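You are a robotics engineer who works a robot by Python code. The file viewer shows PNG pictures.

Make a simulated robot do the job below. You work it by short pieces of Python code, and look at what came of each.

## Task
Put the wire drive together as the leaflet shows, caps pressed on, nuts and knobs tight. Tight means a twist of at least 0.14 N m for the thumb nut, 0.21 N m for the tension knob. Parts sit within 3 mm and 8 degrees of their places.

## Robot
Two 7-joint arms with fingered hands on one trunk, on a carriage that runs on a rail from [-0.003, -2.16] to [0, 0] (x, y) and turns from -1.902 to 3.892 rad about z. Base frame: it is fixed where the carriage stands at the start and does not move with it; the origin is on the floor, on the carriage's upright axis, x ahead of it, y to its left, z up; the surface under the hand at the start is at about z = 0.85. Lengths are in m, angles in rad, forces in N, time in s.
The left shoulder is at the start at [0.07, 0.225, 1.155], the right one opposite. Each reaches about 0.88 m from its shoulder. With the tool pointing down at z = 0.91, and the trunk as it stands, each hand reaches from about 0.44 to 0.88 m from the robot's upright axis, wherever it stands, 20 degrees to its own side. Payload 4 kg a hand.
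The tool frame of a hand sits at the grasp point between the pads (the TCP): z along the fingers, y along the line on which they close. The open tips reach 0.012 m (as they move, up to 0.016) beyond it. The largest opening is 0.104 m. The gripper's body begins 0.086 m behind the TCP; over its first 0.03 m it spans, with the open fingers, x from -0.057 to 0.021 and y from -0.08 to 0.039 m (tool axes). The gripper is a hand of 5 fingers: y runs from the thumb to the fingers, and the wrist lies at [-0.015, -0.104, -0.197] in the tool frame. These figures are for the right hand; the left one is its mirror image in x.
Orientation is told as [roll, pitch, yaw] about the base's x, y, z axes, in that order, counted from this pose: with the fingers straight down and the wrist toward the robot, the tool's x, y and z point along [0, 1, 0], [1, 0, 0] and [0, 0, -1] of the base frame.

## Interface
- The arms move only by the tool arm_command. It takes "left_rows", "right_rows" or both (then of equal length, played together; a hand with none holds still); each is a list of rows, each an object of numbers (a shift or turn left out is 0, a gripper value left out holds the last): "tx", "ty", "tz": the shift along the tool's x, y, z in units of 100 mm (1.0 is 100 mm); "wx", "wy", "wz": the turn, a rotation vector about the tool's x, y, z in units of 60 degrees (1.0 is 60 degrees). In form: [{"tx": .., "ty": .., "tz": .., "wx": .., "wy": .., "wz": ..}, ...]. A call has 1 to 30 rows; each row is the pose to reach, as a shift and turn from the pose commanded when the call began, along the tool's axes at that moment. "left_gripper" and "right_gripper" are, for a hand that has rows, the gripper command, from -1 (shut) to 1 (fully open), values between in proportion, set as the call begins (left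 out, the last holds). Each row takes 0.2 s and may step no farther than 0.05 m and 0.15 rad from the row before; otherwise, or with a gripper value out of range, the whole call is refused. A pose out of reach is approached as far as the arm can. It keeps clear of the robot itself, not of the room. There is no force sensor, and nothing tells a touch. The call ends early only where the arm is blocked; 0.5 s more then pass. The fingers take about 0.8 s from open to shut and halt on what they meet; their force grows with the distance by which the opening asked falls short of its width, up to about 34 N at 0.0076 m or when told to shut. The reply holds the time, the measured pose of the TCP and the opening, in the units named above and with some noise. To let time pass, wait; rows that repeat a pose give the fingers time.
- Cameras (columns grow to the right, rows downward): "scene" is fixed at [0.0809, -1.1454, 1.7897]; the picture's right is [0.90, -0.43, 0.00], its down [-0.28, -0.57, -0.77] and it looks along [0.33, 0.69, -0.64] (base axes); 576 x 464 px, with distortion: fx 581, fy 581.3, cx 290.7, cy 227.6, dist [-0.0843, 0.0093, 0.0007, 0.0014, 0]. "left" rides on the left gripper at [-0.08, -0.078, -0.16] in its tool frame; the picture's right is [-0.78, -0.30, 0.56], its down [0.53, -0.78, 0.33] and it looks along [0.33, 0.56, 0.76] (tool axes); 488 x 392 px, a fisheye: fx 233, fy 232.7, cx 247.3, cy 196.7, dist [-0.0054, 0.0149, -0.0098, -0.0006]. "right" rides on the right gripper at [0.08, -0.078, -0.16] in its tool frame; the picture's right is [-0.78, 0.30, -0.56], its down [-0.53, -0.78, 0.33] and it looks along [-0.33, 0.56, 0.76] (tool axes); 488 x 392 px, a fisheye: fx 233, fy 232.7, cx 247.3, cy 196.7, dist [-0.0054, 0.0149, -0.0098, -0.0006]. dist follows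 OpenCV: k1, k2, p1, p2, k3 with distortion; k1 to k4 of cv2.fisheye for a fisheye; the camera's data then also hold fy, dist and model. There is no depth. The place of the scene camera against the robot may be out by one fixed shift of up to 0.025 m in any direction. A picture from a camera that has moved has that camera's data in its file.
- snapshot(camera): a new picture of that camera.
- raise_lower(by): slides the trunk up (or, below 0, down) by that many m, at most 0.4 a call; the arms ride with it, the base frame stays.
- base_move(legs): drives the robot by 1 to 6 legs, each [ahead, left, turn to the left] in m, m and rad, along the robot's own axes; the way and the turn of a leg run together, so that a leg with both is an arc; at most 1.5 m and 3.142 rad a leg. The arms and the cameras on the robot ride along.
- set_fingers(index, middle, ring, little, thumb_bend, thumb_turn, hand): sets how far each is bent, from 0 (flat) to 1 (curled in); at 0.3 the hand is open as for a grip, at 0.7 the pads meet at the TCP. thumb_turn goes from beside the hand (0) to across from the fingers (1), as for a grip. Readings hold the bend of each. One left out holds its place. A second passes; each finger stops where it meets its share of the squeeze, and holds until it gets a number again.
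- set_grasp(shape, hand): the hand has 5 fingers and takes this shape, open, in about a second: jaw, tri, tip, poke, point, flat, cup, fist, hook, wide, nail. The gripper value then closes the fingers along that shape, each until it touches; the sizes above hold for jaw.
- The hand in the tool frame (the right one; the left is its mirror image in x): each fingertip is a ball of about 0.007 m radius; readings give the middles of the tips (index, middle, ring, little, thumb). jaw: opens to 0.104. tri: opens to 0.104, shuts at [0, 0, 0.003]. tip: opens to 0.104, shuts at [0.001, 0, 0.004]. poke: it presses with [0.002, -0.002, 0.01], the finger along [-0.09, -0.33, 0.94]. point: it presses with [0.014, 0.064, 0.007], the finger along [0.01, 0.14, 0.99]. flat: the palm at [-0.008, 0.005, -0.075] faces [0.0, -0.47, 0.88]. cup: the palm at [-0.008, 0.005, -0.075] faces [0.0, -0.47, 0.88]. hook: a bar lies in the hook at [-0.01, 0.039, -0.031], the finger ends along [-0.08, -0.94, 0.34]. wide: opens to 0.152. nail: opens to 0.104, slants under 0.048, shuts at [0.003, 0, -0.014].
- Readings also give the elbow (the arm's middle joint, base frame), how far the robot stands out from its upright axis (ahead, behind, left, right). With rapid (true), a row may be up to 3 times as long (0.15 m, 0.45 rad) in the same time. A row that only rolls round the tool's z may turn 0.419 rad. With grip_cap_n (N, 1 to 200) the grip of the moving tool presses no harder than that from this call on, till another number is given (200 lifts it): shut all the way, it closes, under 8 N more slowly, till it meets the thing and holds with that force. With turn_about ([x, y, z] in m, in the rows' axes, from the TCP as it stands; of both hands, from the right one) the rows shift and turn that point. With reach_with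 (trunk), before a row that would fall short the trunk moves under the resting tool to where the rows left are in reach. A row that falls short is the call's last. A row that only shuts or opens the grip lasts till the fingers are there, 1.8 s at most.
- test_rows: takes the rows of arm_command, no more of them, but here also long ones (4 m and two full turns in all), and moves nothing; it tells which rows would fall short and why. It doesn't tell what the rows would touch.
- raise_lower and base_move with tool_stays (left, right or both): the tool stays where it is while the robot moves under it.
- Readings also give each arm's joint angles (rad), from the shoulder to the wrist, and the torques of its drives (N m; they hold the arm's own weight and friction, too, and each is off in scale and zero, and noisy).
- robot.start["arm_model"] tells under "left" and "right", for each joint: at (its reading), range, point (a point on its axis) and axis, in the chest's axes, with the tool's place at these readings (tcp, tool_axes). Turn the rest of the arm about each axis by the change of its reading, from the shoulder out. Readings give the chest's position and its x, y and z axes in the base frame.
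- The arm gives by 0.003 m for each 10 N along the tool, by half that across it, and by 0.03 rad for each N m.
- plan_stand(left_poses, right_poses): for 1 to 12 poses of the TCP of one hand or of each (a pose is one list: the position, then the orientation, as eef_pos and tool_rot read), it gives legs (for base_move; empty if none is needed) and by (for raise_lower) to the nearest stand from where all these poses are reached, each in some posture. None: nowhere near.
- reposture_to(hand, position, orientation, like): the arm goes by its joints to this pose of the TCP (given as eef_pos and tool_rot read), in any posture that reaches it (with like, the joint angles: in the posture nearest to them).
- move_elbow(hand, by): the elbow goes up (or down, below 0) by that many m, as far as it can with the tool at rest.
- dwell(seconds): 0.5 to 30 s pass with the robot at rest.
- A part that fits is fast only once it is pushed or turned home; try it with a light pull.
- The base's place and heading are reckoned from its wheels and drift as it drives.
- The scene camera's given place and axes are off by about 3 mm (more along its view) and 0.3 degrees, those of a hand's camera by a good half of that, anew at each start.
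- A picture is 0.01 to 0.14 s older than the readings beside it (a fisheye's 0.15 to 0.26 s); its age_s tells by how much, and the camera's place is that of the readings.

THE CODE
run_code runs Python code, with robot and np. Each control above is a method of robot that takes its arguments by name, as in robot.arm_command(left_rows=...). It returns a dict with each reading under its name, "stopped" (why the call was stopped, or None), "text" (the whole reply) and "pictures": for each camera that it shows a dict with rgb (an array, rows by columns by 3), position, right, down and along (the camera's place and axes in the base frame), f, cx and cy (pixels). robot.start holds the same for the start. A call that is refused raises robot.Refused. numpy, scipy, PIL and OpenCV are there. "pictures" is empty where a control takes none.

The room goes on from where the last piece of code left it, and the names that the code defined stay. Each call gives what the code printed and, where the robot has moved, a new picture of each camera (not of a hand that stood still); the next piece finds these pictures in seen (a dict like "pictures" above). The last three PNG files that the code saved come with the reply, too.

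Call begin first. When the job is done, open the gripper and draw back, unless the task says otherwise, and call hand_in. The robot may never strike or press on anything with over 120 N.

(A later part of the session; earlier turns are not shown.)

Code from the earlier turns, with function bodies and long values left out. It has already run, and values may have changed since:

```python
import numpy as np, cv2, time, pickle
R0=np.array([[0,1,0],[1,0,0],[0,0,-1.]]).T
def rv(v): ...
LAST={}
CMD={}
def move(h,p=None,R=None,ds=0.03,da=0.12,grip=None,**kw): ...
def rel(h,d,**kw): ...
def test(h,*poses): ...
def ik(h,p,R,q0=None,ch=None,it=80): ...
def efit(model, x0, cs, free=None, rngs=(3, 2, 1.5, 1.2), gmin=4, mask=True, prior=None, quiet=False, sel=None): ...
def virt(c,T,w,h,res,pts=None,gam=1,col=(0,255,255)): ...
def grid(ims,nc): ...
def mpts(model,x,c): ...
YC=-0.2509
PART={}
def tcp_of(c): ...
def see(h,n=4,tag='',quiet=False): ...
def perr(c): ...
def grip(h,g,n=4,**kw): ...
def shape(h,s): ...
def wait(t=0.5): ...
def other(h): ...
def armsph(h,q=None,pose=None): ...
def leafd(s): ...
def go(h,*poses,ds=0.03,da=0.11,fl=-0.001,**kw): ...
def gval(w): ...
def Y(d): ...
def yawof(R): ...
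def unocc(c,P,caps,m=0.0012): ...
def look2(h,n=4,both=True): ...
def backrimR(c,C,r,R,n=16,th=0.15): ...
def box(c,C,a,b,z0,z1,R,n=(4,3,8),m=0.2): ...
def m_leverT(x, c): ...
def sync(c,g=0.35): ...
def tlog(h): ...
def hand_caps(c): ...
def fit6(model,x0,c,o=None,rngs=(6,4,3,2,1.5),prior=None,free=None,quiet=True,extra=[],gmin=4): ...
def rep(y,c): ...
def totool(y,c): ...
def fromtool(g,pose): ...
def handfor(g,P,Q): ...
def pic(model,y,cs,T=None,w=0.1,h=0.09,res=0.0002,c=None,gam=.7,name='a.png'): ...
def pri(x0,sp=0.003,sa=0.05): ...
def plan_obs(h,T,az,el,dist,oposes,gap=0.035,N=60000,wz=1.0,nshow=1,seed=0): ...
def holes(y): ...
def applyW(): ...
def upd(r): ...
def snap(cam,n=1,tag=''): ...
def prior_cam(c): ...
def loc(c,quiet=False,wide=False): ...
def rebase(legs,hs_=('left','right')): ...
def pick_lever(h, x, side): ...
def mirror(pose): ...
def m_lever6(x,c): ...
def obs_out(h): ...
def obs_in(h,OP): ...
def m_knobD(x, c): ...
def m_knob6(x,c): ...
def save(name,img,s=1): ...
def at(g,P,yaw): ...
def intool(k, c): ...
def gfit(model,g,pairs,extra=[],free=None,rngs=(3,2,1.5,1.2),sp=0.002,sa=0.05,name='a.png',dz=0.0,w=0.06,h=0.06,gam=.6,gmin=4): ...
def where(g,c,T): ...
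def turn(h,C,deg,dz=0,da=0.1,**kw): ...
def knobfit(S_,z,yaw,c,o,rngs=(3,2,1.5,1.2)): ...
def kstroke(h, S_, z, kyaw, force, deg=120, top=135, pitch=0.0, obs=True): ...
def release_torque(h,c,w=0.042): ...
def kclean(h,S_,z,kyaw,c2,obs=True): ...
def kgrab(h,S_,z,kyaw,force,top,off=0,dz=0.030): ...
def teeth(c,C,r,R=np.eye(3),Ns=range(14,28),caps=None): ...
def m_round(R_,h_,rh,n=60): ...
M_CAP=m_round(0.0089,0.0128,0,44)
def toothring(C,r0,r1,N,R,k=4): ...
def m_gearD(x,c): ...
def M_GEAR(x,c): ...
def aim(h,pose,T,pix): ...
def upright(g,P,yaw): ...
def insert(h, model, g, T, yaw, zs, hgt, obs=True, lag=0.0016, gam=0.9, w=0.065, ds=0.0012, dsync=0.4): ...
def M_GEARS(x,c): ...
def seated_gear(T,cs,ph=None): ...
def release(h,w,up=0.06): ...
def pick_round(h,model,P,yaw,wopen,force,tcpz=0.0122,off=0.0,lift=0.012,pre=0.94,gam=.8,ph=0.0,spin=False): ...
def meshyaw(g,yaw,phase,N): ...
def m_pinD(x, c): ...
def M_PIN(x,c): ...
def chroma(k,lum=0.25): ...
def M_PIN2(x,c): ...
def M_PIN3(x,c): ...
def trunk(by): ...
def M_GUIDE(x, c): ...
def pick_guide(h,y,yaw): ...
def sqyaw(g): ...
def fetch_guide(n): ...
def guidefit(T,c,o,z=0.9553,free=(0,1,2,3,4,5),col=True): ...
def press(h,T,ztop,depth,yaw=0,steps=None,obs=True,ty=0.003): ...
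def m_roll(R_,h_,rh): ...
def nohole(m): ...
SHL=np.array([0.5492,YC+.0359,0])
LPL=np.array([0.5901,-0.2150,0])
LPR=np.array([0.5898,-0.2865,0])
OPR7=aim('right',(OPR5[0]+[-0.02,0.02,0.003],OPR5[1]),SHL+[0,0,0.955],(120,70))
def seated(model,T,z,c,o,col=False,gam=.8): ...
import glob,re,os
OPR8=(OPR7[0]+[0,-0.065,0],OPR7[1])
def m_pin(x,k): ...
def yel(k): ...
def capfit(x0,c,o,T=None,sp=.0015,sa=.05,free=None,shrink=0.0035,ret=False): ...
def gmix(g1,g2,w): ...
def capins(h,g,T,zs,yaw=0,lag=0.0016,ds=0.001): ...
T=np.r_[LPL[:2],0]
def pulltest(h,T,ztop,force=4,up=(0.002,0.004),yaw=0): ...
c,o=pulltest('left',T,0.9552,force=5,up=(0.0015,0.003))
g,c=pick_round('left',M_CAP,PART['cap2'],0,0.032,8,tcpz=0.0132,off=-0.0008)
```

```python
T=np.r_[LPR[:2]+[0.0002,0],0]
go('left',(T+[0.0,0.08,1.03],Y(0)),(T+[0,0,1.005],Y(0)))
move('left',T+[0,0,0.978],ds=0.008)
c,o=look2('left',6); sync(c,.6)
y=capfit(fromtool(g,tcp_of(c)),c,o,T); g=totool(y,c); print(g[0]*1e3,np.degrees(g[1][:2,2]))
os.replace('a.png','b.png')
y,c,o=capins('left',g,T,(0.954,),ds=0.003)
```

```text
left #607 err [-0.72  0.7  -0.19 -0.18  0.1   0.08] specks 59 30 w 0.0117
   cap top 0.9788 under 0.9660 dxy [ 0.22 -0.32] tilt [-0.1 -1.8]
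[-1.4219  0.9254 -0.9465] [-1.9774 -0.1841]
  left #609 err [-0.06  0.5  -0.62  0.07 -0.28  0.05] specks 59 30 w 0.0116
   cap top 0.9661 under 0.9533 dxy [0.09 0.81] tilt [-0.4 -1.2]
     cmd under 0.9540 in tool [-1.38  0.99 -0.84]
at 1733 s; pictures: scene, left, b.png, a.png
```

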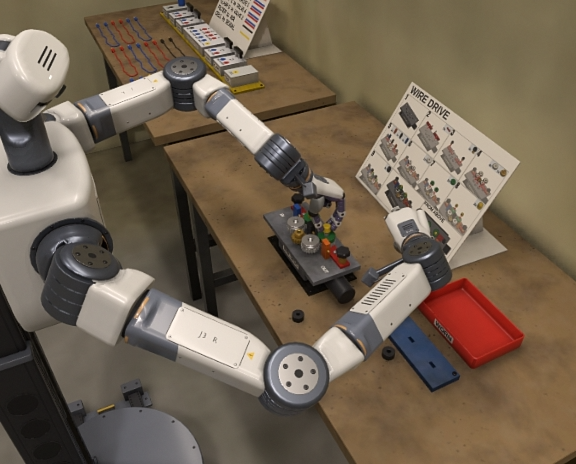

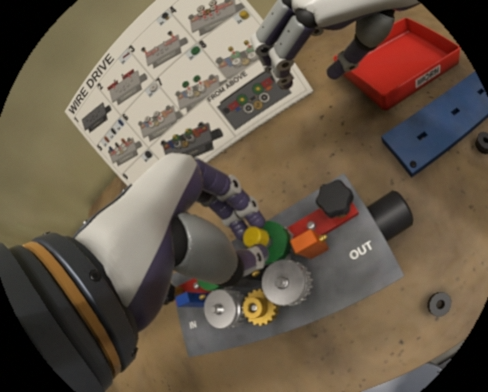

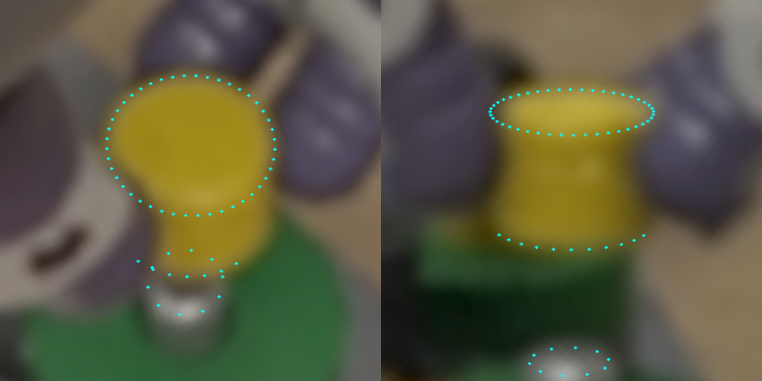

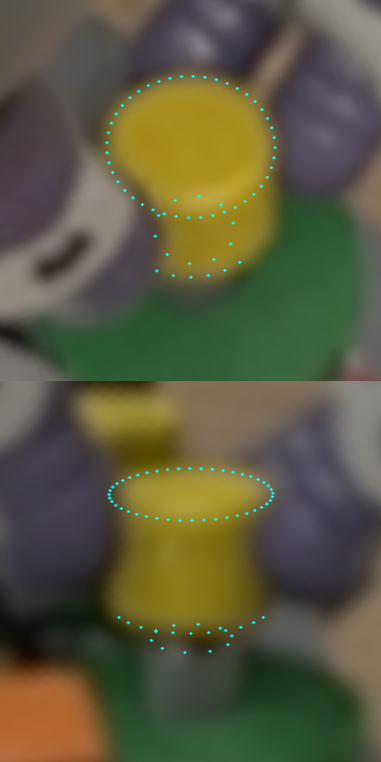

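```python
g=gmix(g,totool(y,c),.5); sync(c,.6)
y,c,o=capins('left',g,T,(0.950,)); sync(c,.5)
y,c,o=capins('left',g,T,(0.9475,0.9455,0.9435)); tlog('left')
```

```text
left #611 err [ 0.43  0.05 -0.12  0.21 -0.09  0.06] specks 59 30 w 0.0116
   cap top 0.9625 under 0.9497 dxy [0.81 0.52] tilt [-1.2 -1.6]
     cmd under 0.9500 in tool [-1.29  1.07 -0.71]
  left #613 err [ 0.01  0.03 -0.35 -0.22  0.11  0.05] specks 59 29 w 0.0116
   cap top 0.9594 under 0.9467 dxy [0.77 0.96] tilt [-3.4 -2.8]
     cmd under 0.9475 in tool [-1.08  0.97 -0.4 ]
  left #615 err [ 0.04  0.17 -0.39 -0.22  0.09  0.06] specks 58 29 w 0.0116
   cap top 0.9576 under 0.9448 dxy [0.59 1.04] tilt [-2.2 -3.4]
     cmd under 0.9455 in tool [-1.28  1.03 -0.56]
  left #617 err [-0.13  0.16 -0.23 -0.22  0.08  0.06] specks 60 29 w 0.0116
   cap top 0.9559 under 0.9431 dxy [-0.67  0.71] tilt [ 2.1 -2.3]
     cmd under 0.9435 in tool [-1.37  0.89 -0.72]
  t 1738.9 w 11.6 [[-7.6, 12.3, 3.1], [9.3, 10.7, 4.6], [-0.1, -14.4, 2.8]]
at 1739 s; pictures: scene, left, a.png
```

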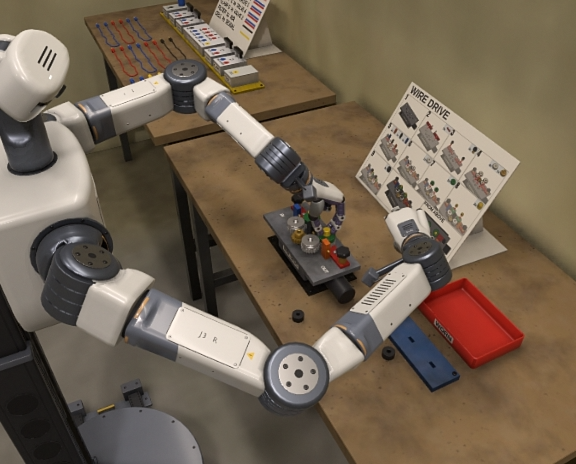

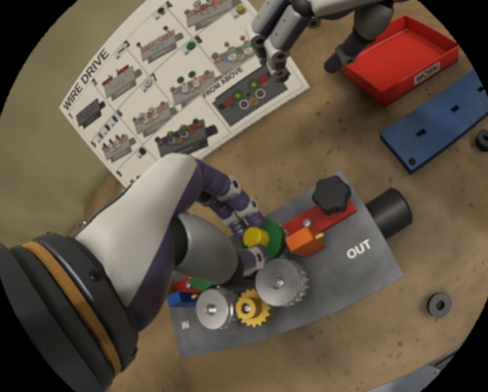

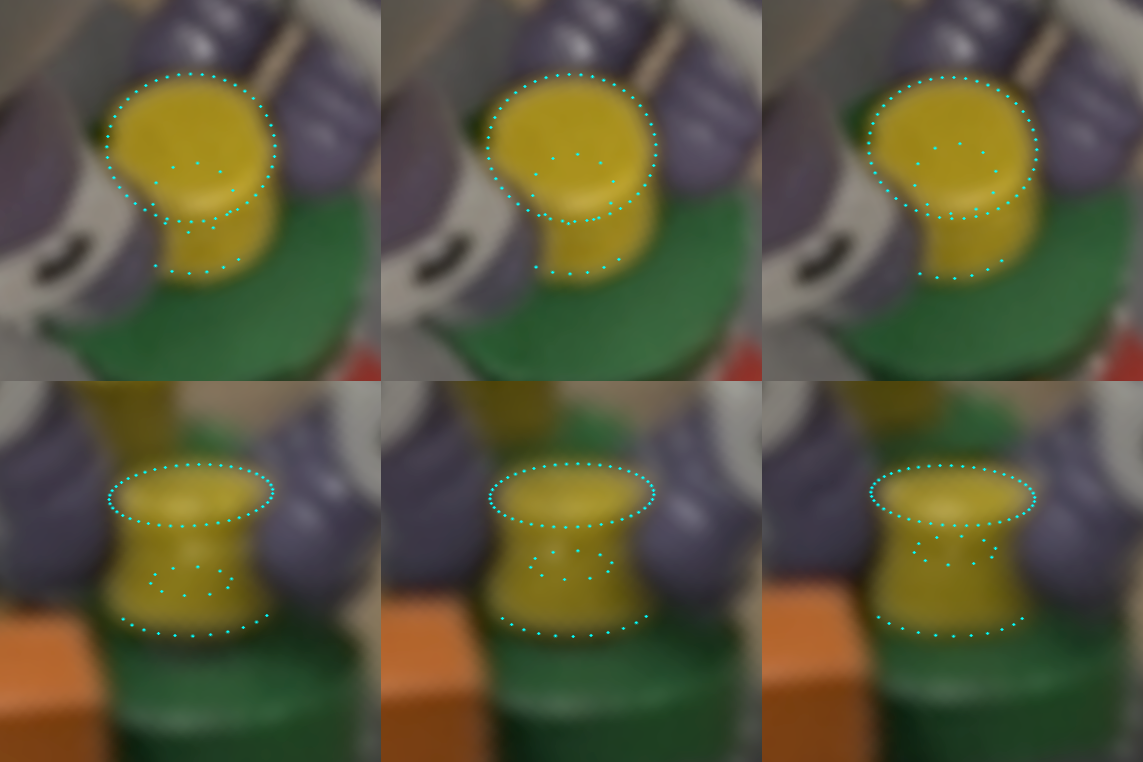

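```python
release('left',0.024)
shape('left','poke')
T=np.r_[LPR[:2],0]
go('left',(T+[0,0,1.0],Y(0)))
press('left',T,0.9548,0.006,steps=[0,0.002,0.004,0.006],ty=0.0015)
os.replace('b.png','c.png')
shape('left','tri'); grip('left',gval(0.026),n=2)
go('left',([0.60,-0.21,1.02],R0))
c,o=look2('left',6); y=capfit(np.r_[T[:2],0.955,0,0,0],c,o,T,free=[0,1,2])
c,o=pulltest('left',T,0.9552,force=5,up=(0.0015,0.003))
```

```text
left #619 err [ 0.11 -0.11  0.11 -0.34 -0.07 -0.41] specks 59 29 w 0.0001
   cmd depth 0.0: hand err [1.04 0.25 1.96] force~6 N tip [ 1.1 -0.3  9.3] [-2.6  1.5  3.1]
   cmd depth 2.0: hand err [1.33 0.45 3.16] force~10 N tip [-1.1 -0.9  9.7] [-3.4 -0.9  1.9]
  OFF left [ 1.2 -0.1  7.5] deg 0.3
   cmd depth 4.0: hand err [1.12 0.2  6.03] force~20 N tip [-1.2  0.2  9.5] [-2.  -0.8  3. ]
  OFF left [ 1.  -0.1  9.3] deg 0.4
   cmd depth 6.0: hand err [0.57 0.07 8.02] force~27 N tip [-0.5 -0.   9. ] [-2.1  0.4  3.5]
  left #629 err [-0.36  0.21  0.11  0.3   0.13  0.14] specks 57 28 w 0.0268
   cap top 0.9562 under 0.9434 dxy [-0.41 -0.07] tilt [0. 0.]
  left #631 err [-0.01 -0.71  0.09  0.31  0.14  0.12] specks 61 29 w 0.0268
  t 1768.6 w 10.7 [[-8.3, 12.6, 4.2], [9.1, 11.1, 2.7], [0.0, -15.7, 2.7]]
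  left #633 err [-0.13  0.34 -0.37  0.14  0.04  0.02] specks 55 29 w 0.0107
   cap top 0.9561 under 0.9433 dxy [-0.45 -0.34] tilt [0. 0.]
  left #635 err [-0.06  0.36 -1.31  0.14  0.09  0.02] specks 57 29 w 0.0106
   cap top 0.9562 under 0.9434 dxy [-0.45 -0.56] tilt [0. 0.]
  left #637 err [ 0.    0.37 -1.99  0.15  0.08  0.03] specks 57 29 w 0.0105
   cap top 0.9561 under 0.9433 dxy [-0.44 -0.38] tilt [0. 0.]
at 1772 s; pictures: scene, left, c.png, a.png, b.png
```

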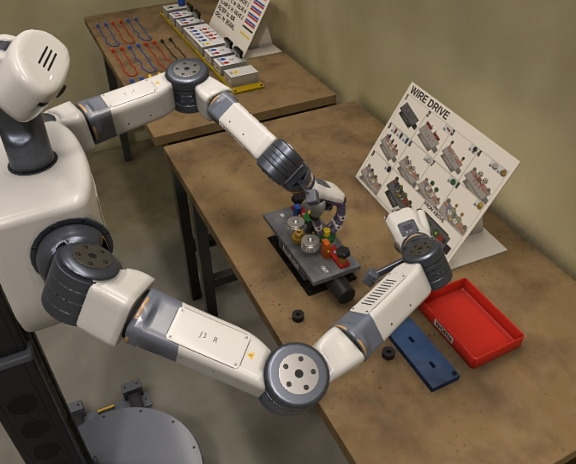

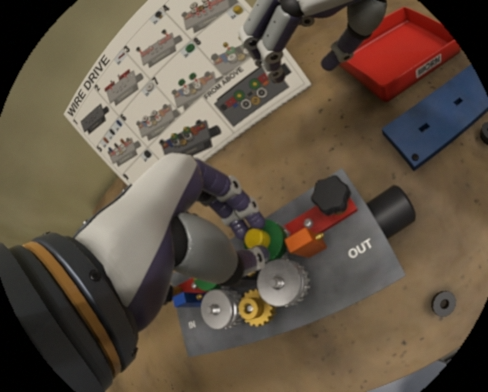

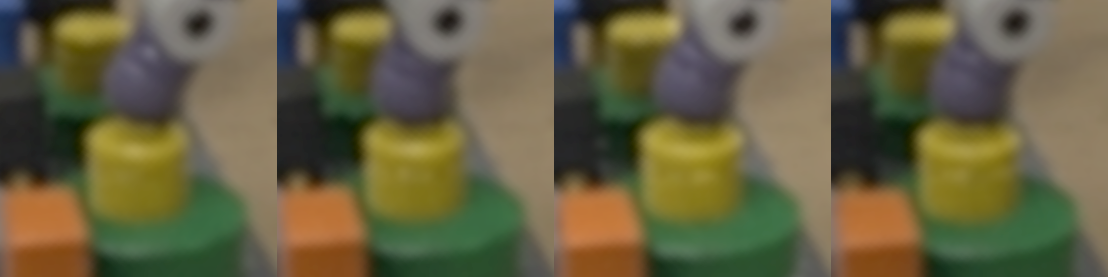

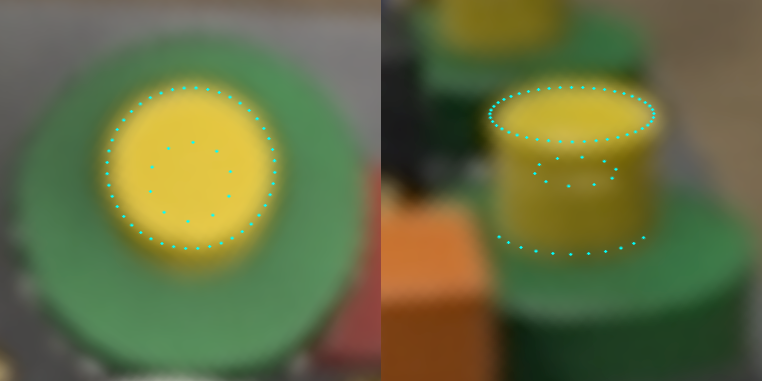

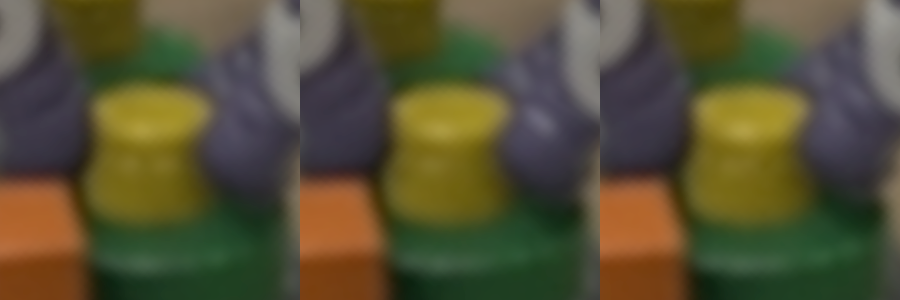

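```python
rel('left',[0,0,-0.002],ds=0.001)
release('left',0.028)
go('left',([0.60,-0.15,1.03],R0),([0.60,YC+0.36,1.10],R0))
obs_out('right')
P=PART['nut1']
go('right',(np.r_[P[:2],1.0],Y(0)))
move('right',np.r_[P[:2],0.91],ds=0.015)
c,_=look2('right',6,both=False)
M_NUT=m_round(0.0126,0.0133,0.0042,n=48)
y=fit6(M_NUT,np.r_[P[:3],0,0,0],c,free=[0,1],rngs=(3,2,1.5)); print(y)
save('a.png',grid([virt(c,y[:3]-[0,0,0.005],0.05,0.05,0.0001,gam=.45),virt(c,y[:3]-[0,0,0.005],0.05,0.05,0.0001,mpts(M_NUT,y,c),gam=.45)],2))
```

```text
  right #639 err [ 0.23  1.13  0.07  0.15 -0.18  0.07] specks 28  w 0.0399
[ 0.4584 -0.4072  0.8635  0.      0.      0.    ]
at 1789 s; pictures: scene, right, left, a.png
```

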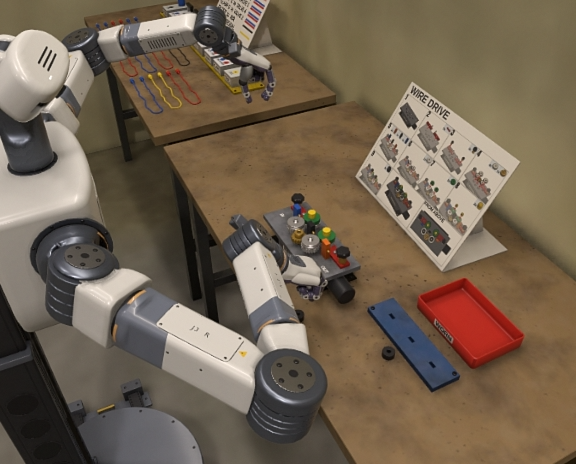

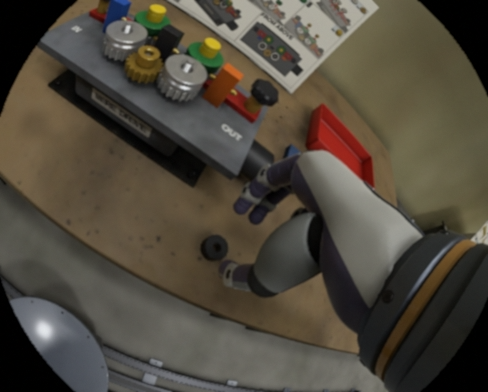

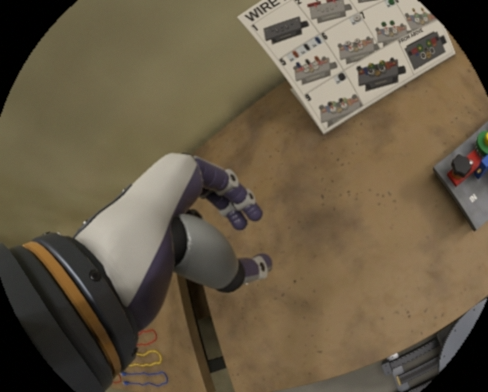

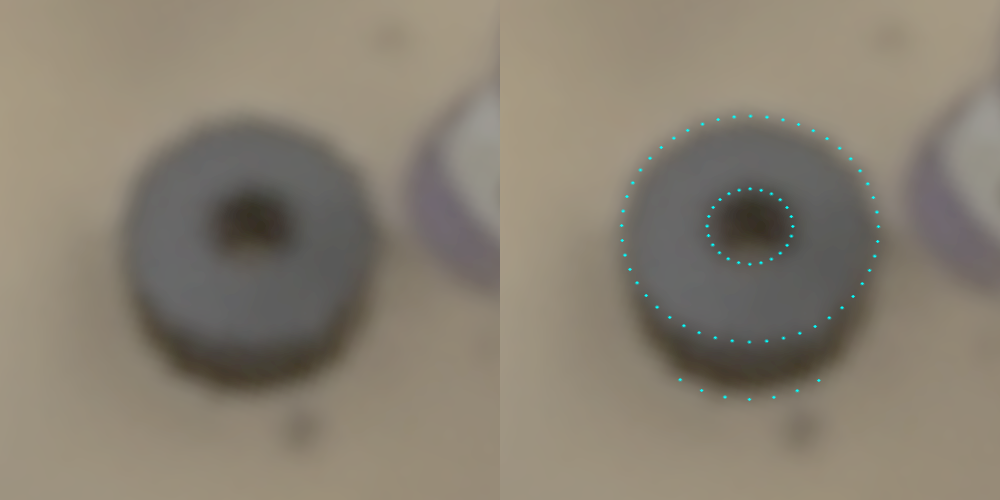

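```python
rel('right',[0,0,0.05],ds=0.015)
g,c=pick_round('right',M_NUT,PART['nut1'],-25,0.040,10,tcpz=0.0138,gam=.5,off=-0.0005)
rel('right',[0,0,0.13],ds=0.015); print((g[0]*1e3).round(1))
```

```text
Traceback (most recent call last):
  File "code149", line 2, in <module>
    g,c=pick_round('right',M_NUT,PART['nut1'],-25,0.040,10,tcpz=0.0138,gam=.5,off=-0.0005)
        ~~~~~~~~~~^^^^^^^^^^^^^^^^^^^^^^^^^^^^^^^^^^^^^^^^^^^^^^^^^^^^^^^^^^^^^^^^^^^^^^^^
AssertionError: ('clearance leaflet,floor,arm,ik', array([ 0.3073, -0.0103,  0.3004,  0.    ]))
at 1790 s; pictures: scene, right
```

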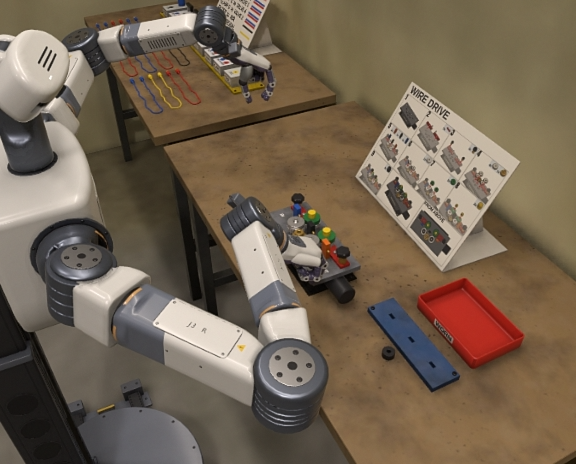

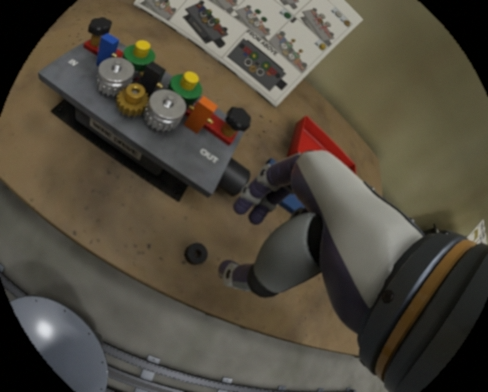

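```python
rel('right',[0,0,0.04],ds=0.015)
print(test('right',(np.r_[P[:2],1.0],Y(-25)),(np.r_[P[:2],0.864],Y(-25)))[:200])
g,c=pick_round('right',M_NUT,PART['nut1'],-25,0.040,10,tcpz=0.0138,gam=.5,off=-0.0005)
rel('right',[0,0,0.13],ds=0.015); print((g[0]*1e3).round(1))
```

```text
every row is in reach
right fingertips at the last pose, as now bent (base frame): [[0.486, -0.411, 0.86], [0.479, -0.426, 0.86], [0.441, -0.426, 0.919], [0.435, -0.437, 0.926], [0.432, -0.394, 0.861]
  right #640 err [ 0.64  1.24  0.62  0.27 -0.1  -0.04] specks 20  w 0.0399
  found [0.162  0.0621]
  t 1801.1 w 16.5 [[8.4, 14.1, 3.7], [-9.2, 16.4, 3.8], [0.0, -18.8, 3.0]]
  right #641 err [-0.18  0.34  0.04  0.06 -0.05 -0.03] specks 21  w 0.0165
  part [ 0.4588 -0.407   0.8635] up deg [0. 0.] yaw 0.0 in tool [0.02 1.06 0.44]
  right #642 err [-0.22  0.32 -0.13  0.07 -0.07 -0.04] specks 21  w 0.0165
  t 1803.8 w 16.5 [[8.4, 14.1, 3.7], [-9.2, 16.4, 3.8], [0.0, -18.8, 3.0]]
  part [ 0.4582 -0.4072  0.8754] up deg [-0. -0.] yaw -0.0 in tool [-0.39  0.64  0.44]
[-0.4  0.6  0.4]
at 1806 s; pictures: scene, right, b.png
```

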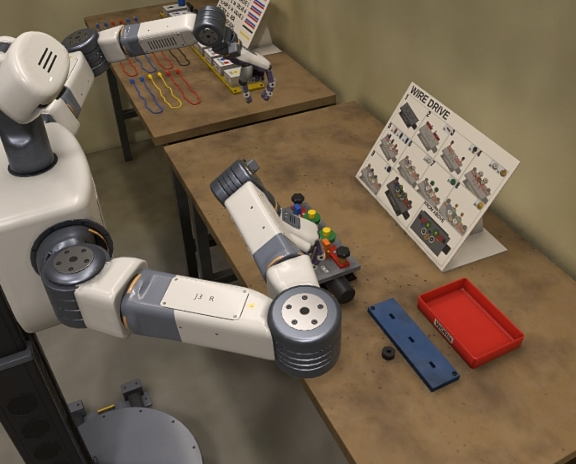

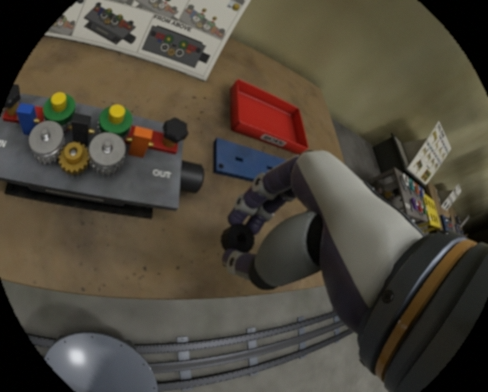

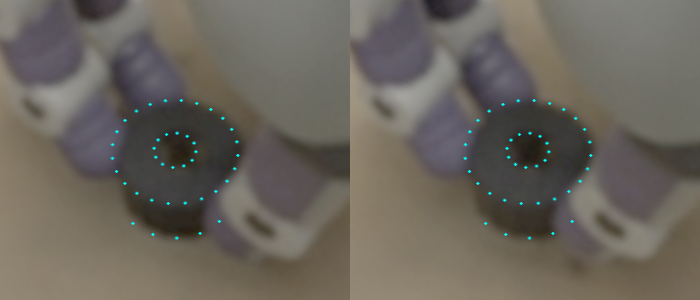

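```python
T=np.r_[SHL[:2],0]
go('right',(T+[0,-0.05,1.02],Y(0)),(T+[0,0,1.0],Y(0)))
def armgap(OP,T,yaws,z=0.956,h='right'):
    o=other(h); qo,e=ik(o,OP[0],OP[1],np.array(LAST[o+'_joint angles']),it=80); so,ro=armsph(o,qo); q=np.array(LAST[h+'_joint angles']); out=[]
    for yw in yaws:
        q,e2=ik(h,T+[0,0,z],Y(yw),q,it=40); s,r=armsph(h,q); out.append((yw,round((np.linalg.norm(s[:,None]-so[None],axis=2)-r[:,None]-ro[None]).min(),3),round(e2,4)))
    return round(e,4),out
for n in('OPL8','OPL9','OPL3'): print(n,armgap(globals()[n],T,(0,-20,-45,-60,0,30,60,90,105)))
print(test('right',(T+[0,0,0.956],Y(-30)),(T+[0,0,0.956],Y(-60)))[:300])
print(test('right',(T+[0,0,0.956],Y(50)),(T+[0,0,0.956],Y(105)))[:100])
```

```text
OPL8 (np.float64(0.0), [(0, np.float64(0.067), np.float64(0.0)), (-20, np.float64(0.055), np.float64(0.0)), (-45, np.float64(0.03), np.float64(0.0)), (-60, np.float64(0.03), np.float64(0.0)), (0, np.float64(0.067), np.float64(0.0)), (30, np.float64(0.057), np.float64(0.0)), (60, np.float64(0.051), np.float64(0.0)), (90, np.float64(0.054), np.float64(0.0)), (105, np.float64(0.05), np.float64(0.0))])
OPL9 (np.float64(0.0), [(0, np.float64(0.09), np.float64(0.0)), (-20, np.float64(0.105), np.float64(0.0)), (-45, np.float64(0.088), np.float64(0.0)), (-60, np.float64(0.07), np.float64(0.0)), (0, np.float64(0.09), np.float64(0.0)), (30, np.float64(0.085), np.float64(0.0)), (60, np.float64(0.075), np.float64(0.0)), (90, np.float64(0.085), np.float64(0.0)), (105, np.float64(0.092), np.float64(0.0))])
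OPL3 (np.float64(0.0), [(0, np.float64(0.137), np.float64(0.0)), (-20, np.float64(0.154), np.float64(0.0)), (-45, np.float64(0.127), np.float64(0.0)), (-60, np.float64(0.108), np.float64(0.0)), (0, np.float64(0.137), np.float64(0.0)), (30, np.float64(0.126), np.float64(0.0)), (60, np.float64(0.121), np.float64(0.0)), (90, np.float64(0.121), np.float64(0.0)), (105, np.float64(0.13), np.float64(0.0))])
every row is in reach
right fingertips at the last pose, as now bent (base frame): [[0.563, -0.223, 0.951], [0.549, -0.233, 0.951], [0.524, -0.223, 1.02], [0.513, -0.228, 1.025], [0.539, -0.199, 0.952]]
every row is in reach
right fingertips at the last pose, as now bent (base frame): [[0.536, -0.204,
at 1808 s; pictures: scene, right
```

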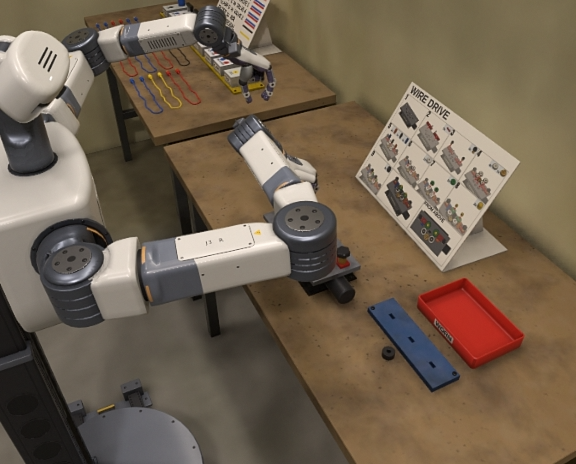

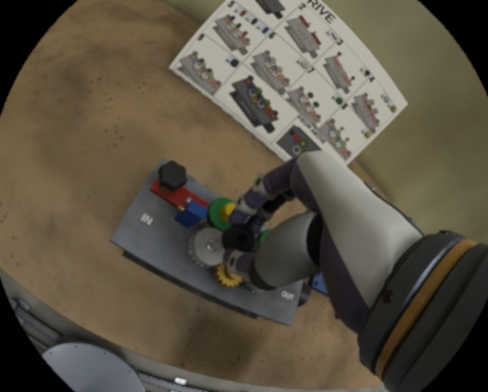

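```python
OPN=mirror(OPR7); OPN=(OPN[0]+[0,0.005,0],OPN[1]); print(armgap(OPN,T,(0,-20,0,30,60,90,105)))
obs_in('left',OPN)
move('right',T+[0,0,0.978],ds=0.008)
c,o=look2('right',6); sync(c,.6)
def gam_(k,g=.55):
    if k is None: return None
    k=dict(k); k['_f']=np.ascontiguousarray(255*(k['rgb'].astype(np.float32)/255)**g*1.4); return k
def nutfit(x0,c,o,T=None,sp=.0015,sa=.05,free=None,shrink=0.002,ret=False,hole=True,pr=True):
    caps=[(a,b,r-shrink) for a,b,r in hand_caps(c)]; M=M_NUT if hole else nohole(M_NUT)
    y=efit(M,x0,[gam_(k) for k in(c,o) if k is not None],free,rngs=(3,2,1.5,1.2),mask=False,sel=lambda k,P:unocc(k,P,caps),prior=pri(x0,sp,sa),quiet=True,gmin=4)
    Q=rv(y[3:6]); b=y[:3]-Q[:,2]*0.0133
    if T is not None and pr: print('   nut top %.4f under %.4f dxy'%(y[2],b[2]),((b-T)[:2]*1e3).round(2),'top dxy',((y[:3]-T)[:2]*1e3).round(2),'tilt',np.degrees(Q[:2,2]).round(1))
    ims=[]
    for k in(c,o):
        if k is None: continue
        P=mpts(M,y,k); P=P[unocc(k,P,caps)]
        ims.append(virt(k,y[:3]-[0,0,0.009],0.05,0.05,0.00014,P,gam=.5))
    if ret: return y,ims
    save('a.png',grid(ims,2)); return y
y=nutfit(fromtool(g,tcp_of(c)),c,o,T); g=totool(y,c); print(g[0]*1e3,np.degrees(g[1][:2,2]))
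```

```text
(np.float64(0.0), [(0, np.float64(0.059), np.float64(0.0)), (-20, np.float64(0.057), np.float64(0.0)), (0, np.float64(0.059), np.float64(0.0)), (30, np.float64(0.053), np.float64(0.0001)), (60, np.float64(0.049), np.float64(0.0)), (90, np.float64(0.055), np.float64(0.0001)), (105, np.float64(0.054), np.float64(0.0))])
  right #643 err [-1.1  -0.26 -1.52 -0.13  0.27  0.01] specks 62 28 w 0.0174
   nut top 0.9761 under 0.9629 dxy [-0.76 -1.67] top dxy [-1.13 -1.1 ] tilt [-1.6  2.5]
[-0.8416 -0.0214  0.3448] [ 2.3236 -1.8353]
at 1814 s; pictures: scene, right, left, a.png
```

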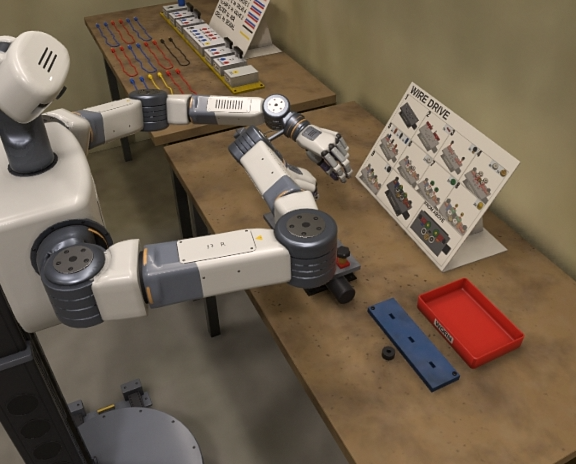

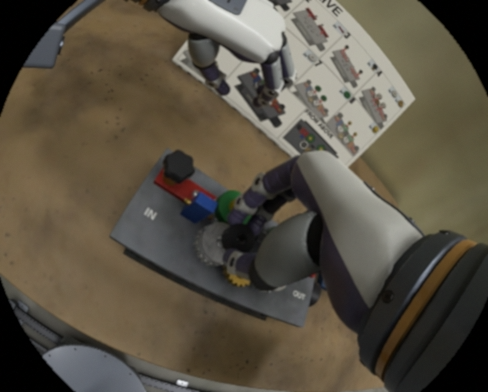

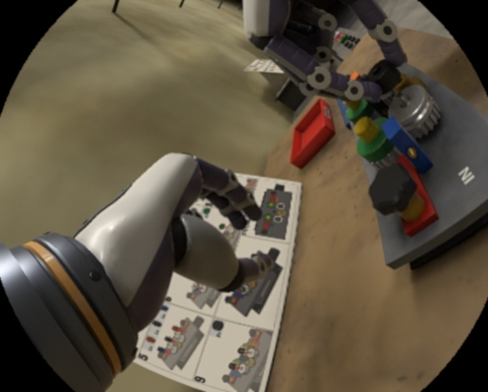

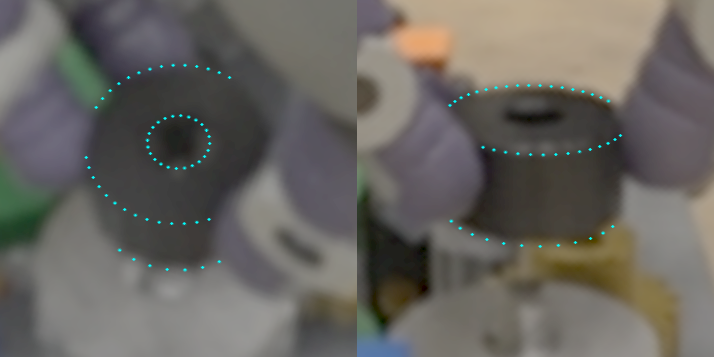

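```python
def nutins(h,g,T,zs,yaw=0,lag=0.0014,ds=0.001,hole=True):
    ims=[]; gg=g
    for z in zs:
        move(h,*upright(g,T+[0,0,z+0.0133],yaw),ds=ds,da=0.02)
        c,o=look2(h,5); y,im=nutfit(fromtool(gg,tcp_of(c)),c,o,T,ret=True,hole=hole); gg=totool(y,c); ims.append(np.vstack(im))
        print('     cmd under %.4f'%z,'in tool',(gg[0]*1e3).round(2),np.degrees(gg[1][:2,2]).round(1))
        if y[2]-0.0133>z+lag: print('   BLOCKED'); break
    im=np.hstack(ims[-4:]); save('a.png',im); return y,c,o
y,c,o=nutins('right',g,T,(0.957,),ds=0.003); g=gmix(g,totool(y,c),.5); sync(c,.6)
y,c,o=nutins('right',g,T,(0.953,),ds=0.002)
```

```text
right #645 err [-0.31 -0.12 -0.61 -0.01 -0.26 -0.01] specks 61 29 w 0.0175
   nut top 0.9700 under 0.9567 dxy [-0.04  0.42] top dxy [0.23 0.46] tilt [1.2 0.2]
     cmd under 0.9570 in tool [-0.25  0.5   0.05] [ 2.5 -0.4]
  right #647 err [ 0.34  0.48  0.25 -0.01  0.19  0.04] specks 60 27 w 0.0175
   nut top 0.9667 under 0.9534 dxy [-0.    0.51] top dxy [0.36 0.7 ] tilt [1.6 0.8]
     cmd under 0.9530 in tool [-0.32  0.26  0.07] [3.2 0.2]
at 1818 s; pictures: scene, right, a.png
```

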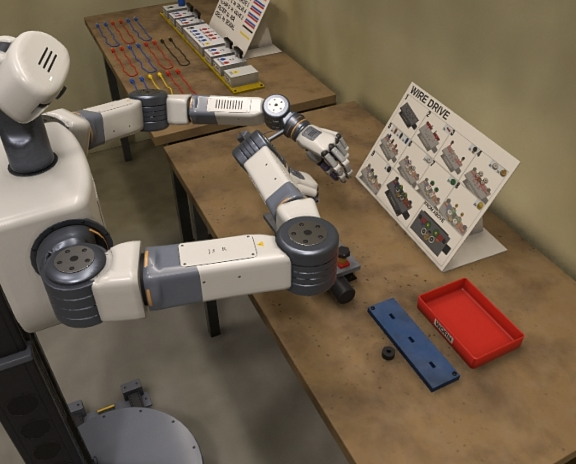

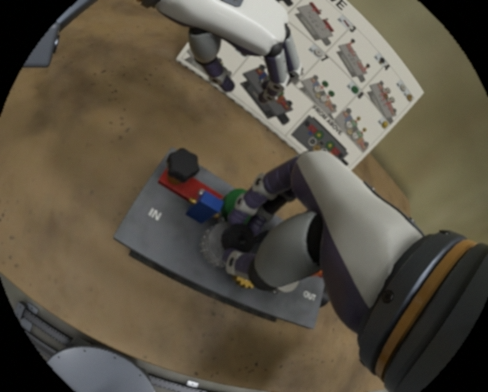

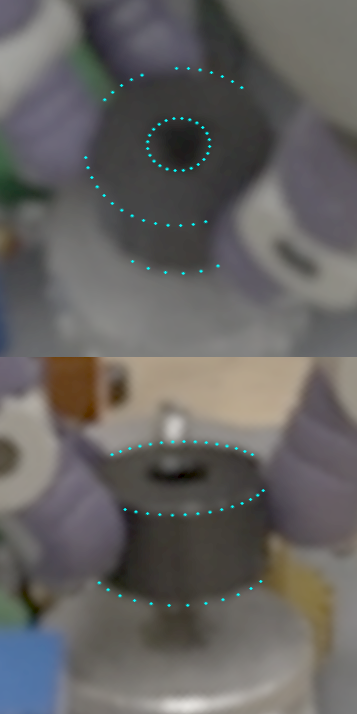

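```python
g=gmix(g,totool(y,c),.5); sync(c,.6)
y,c,o=nutins('right',g,T,(0.9505,0.9485,0.9465,0.9445,0.9425),ds=0.001,lag=0.0012); tlog('right')
```

```text
right #649 err [ 0.01 -0.26  0.15 -0.16  0.2   0.07] specks 64 25 w 0.0175
   nut top 0.9639 under 0.9506 dxy [-0.32 -0.07] top dxy [-0.1  -0.28] tilt [ 0.9 -0.9]
     cmd under 0.9505 in tool [-0.46  0.15  0.16] [1.7 0.3]
  right #651 err [ 0.53 -0.43  0.1  -0.16  0.22  0.05] specks 62 29 w 0.0175
   nut top 0.9617 under 0.9484 dxy [ 0.46 -0.43] top dxy [ 0.71 -0.73] tilt [ 1.1 -1.3]
     cmd under 0.9485 in tool [-0.74  0.43  0.28] [1.4 0.4]
  right #653 err [ 0.38 -0.05  0.7  -0.16  0.08  0.05] specks 62 28 w 0.0169
   nut top 0.9609 under 0.9476 dxy [ 0.69 -0.01] top dxy [0.71 0.22] tilt [0.1 1. ]
     cmd under 0.9465 in tool [-0.14  0.58 -0.3 ] [ 3.7 -0.4]
  right #655 err [ 0.52  0.21  2.33 -0.09 -0.1   0.04] specks 63 27 w 0.0172
   nut top 0.9607 under 0.9474 dxy [ 0.71 -0.32] top dxy [ 0.53 -0.09] tilt [-0.7  1. ]
     cmd under 0.9445 in tool [-0.71  0.27 -0.48] [ 3.7 -1.1]
   BLOCKED
  t 1823.1 w 17.2 [[8.4, 14.1, 3.7], [-9.0, 15.0, 4.4], [-0.8, -17.3, 2.9]]
at 1823 s; pictures: scene, right, a.png
```

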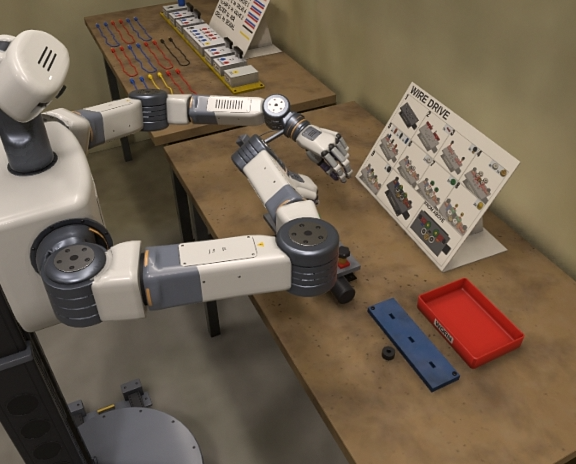

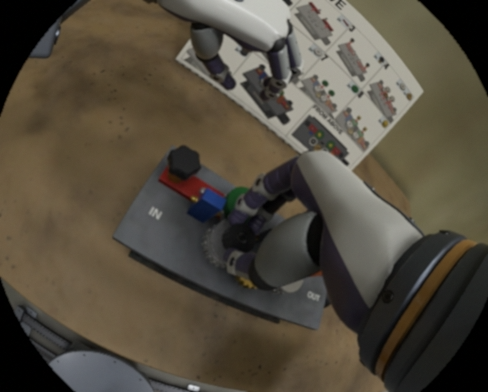

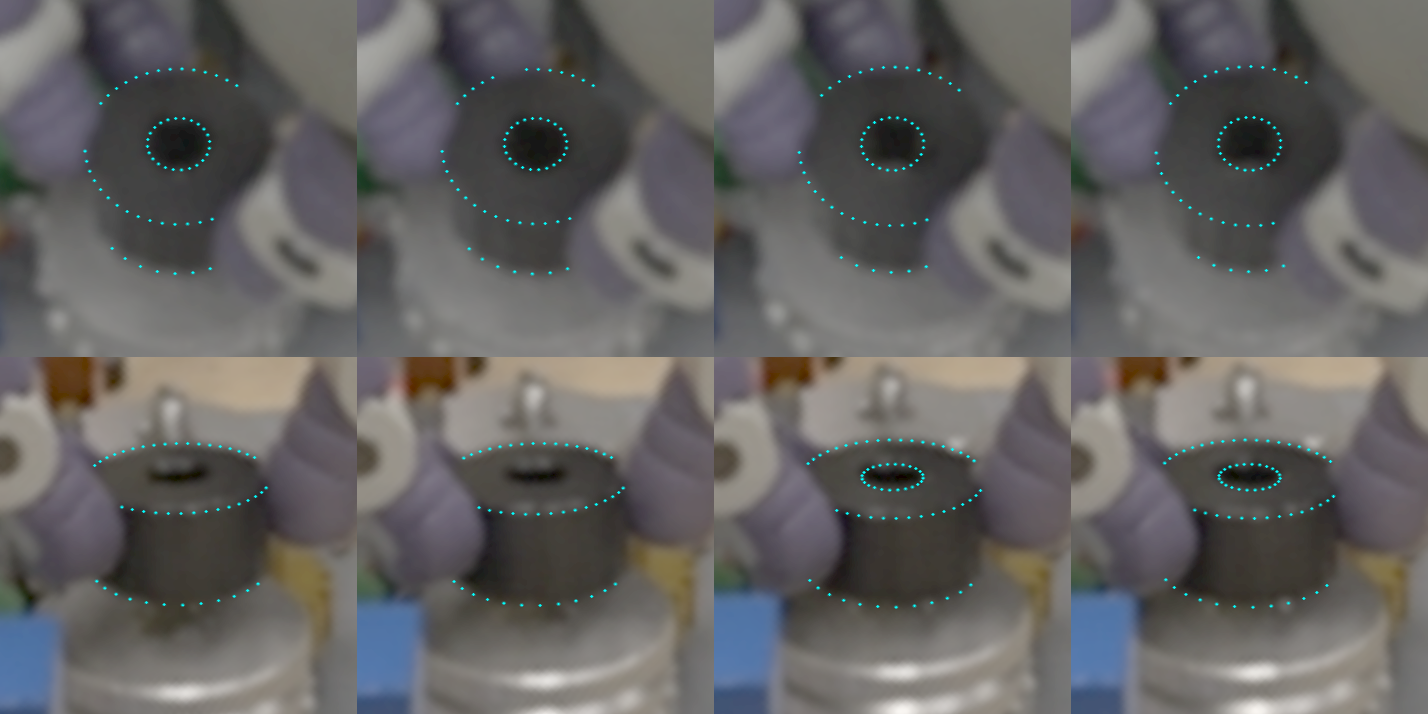

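```python
rel('right',[-0.0005,0,0.0028],ds=0.001)
turn('right',T,100,da=0.08)
c,o=look2('right',4); y=nutfit(np.r_[T[:2],0.9607,0,0,0],c,o,T); e0=perr(c); os.replace('a.png','b.png'); sync(c,.5)
print(totool(y,c)[0]*1e3); tlog('right')
```

```text
OFF right [-5.5  0.4 -0.1] deg 0.3
  right #657 err [-5.73  1.72 -0.02 -0.04  0.    0.29] specks 35 29 w 0.0142
   nut top 0.9612 under 0.9480 dxy [0.41 0.67] top dxy [-0.02  0.75] tilt [-1.9  0.3]
[-5.8371 -1.2314 -0.7829]
  t 1829.1 w 14.2 [[7.3, 9.7, 3.2], [-8.4, 15.6, 3.8], [6.8, -13.8, 3.6]]
at 1829 s; pictures: scene, right, b.png
```

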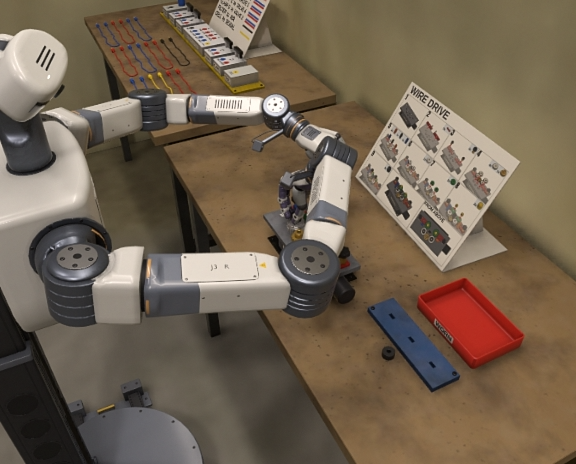

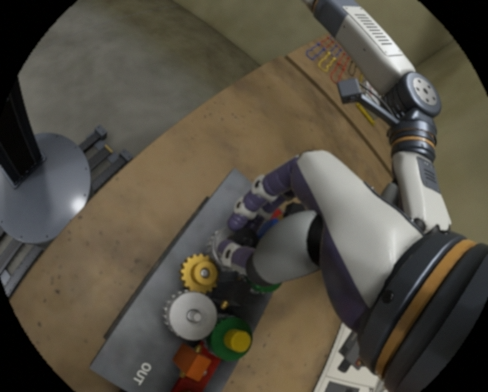

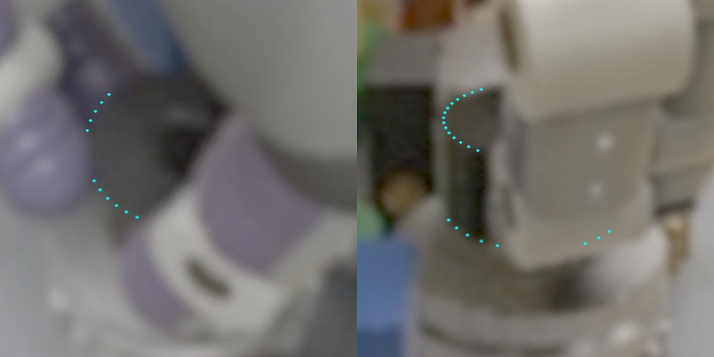

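```python
CMD['right']=c['cmd']['right']
print(LAST['right_joint angles'],LAST['right_joint torques'])
ims=[]
for i in range(3):
    turn('right',T,-15,da=0.06); c,o=look2('right',3); tlog('right')
    ims.append(np.vstack([virt(k,T+[0,0,0.953],0.07,0.06,0.0002,gam=.5) for k in(c,o)]))
save('a.png',np.hstack(ims))
```

```text
[1.426, 0.347, -1.405, 1.344, 1.902, -1.232, -0.82] [21.26, 3.04, 9.21, -1.96, -1.2, 1.98, -0.44]
  OFF right [-6.1  2.6 -0.5] deg 0.4
  right #659 err [-6.75  2.28 -0.16 -0.17  0.19  0.3 ] specks 35 27 w 0.0142
  t 1831.2 w 14.2 [[7.8, 8.8, 3.2], [-6.5, 17.0, 3.3], [4.7, -15.3, 3.0]]
  OFF right [-7.5  2.6 -0.3] deg 0.8
  right #661 err [-6.94  3.79 -0.45 -0.15  0.06  0.63] specks 41 28 w 0.0172
  t 1833.4 w 17.2 [[8.1, 8.6, 2.1], [-6.5, 17.0, 3.3], [-0.3, -16.3, 1.7]]
  OFF right [-5.8  5.4 -0.6] deg 0.8
  right #663 err [-5.95  4.83 -0.63  0.13  0.11  0.6 ] specks 47 23 w 0.0171
  t 1835.4 w 17.1 [[9.0, 8.2, 3.2], [-6.7, 16.4, 4.7], [-0.9, -15.8, 2.6]]
at 1836 s; pictures: scene, right, a.png
```

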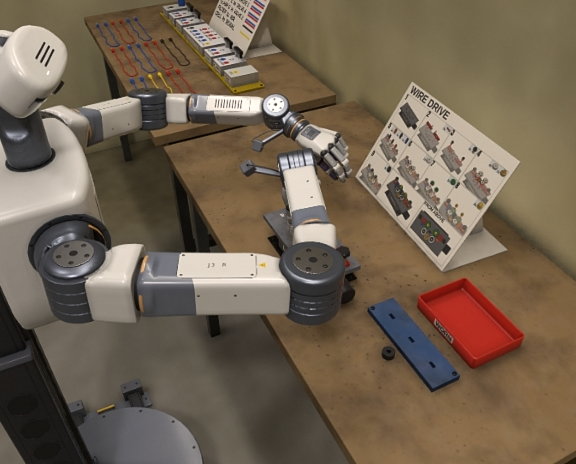

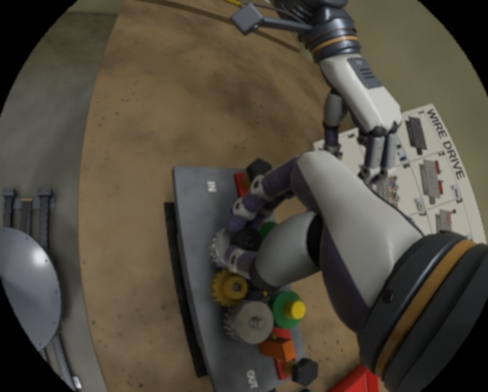

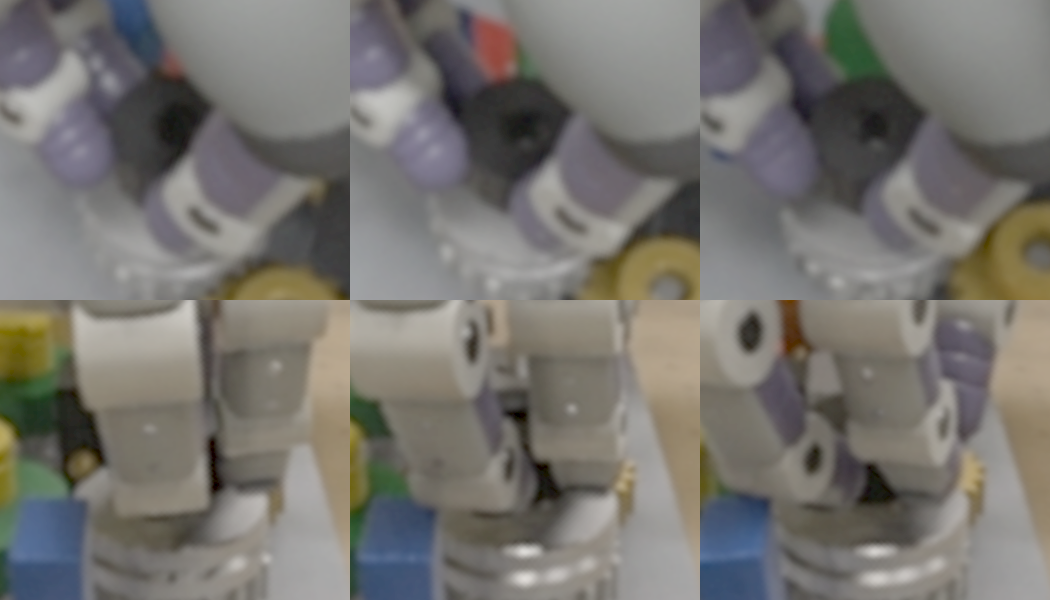

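```python
e=perr(c)[:3]*1e-3
rel('right',[e[0]*.9,e[1]*.9,0],ds=0.002); wait(0.5); c=see('right',3,quiet=True); print(perr(c).round(2)); tlog('right')
grip('right',gval(0.034),n=3); wait(0.5); c=see('right',3,quiet=True); print(perr(c).round(2)); tlog('right')
rel('right',[0,0,0.02],ds=0.004)
move('right',T+[0,0,0.995],Y(0),ds=0.01,da=0.08)
c,o=look2('right',6); sync(c,.6); y=nutfit(np.r_[T[:2],0.9607,0,0,0],c,o,T)
```

```text
[-1.96  1.84 -0.27  0.07 -0.12  0.38]
  t 1837.4 w 15.4 [[8.2, 7.1, 1.9], [-9.2, 16.8, 4.1], [-1.1, -15.4, 2.7]]
  OFF right [-2.2 -1.6  2.3] deg 0.4
[-1.67 -0.86  1.86  0.08 -0.44  0.13]
  t 1839.7 w 36.8 [[8.4, 24.3, 3.1], [-8.9, 26.5, 4.1], [-0.2, -26.1, 2.7]]
  right #667 err [-0.08  0.21  0.19  0.06  0.    0.2 ] specks 62 26 w 0.0366
   nut top 0.9609 under 0.9476 dxy [ 0.58 -0.16] top dxy [0.31 0.11] tilt [-1.2  1.2]
at 1845 s; pictures: scene, right, a.png
```

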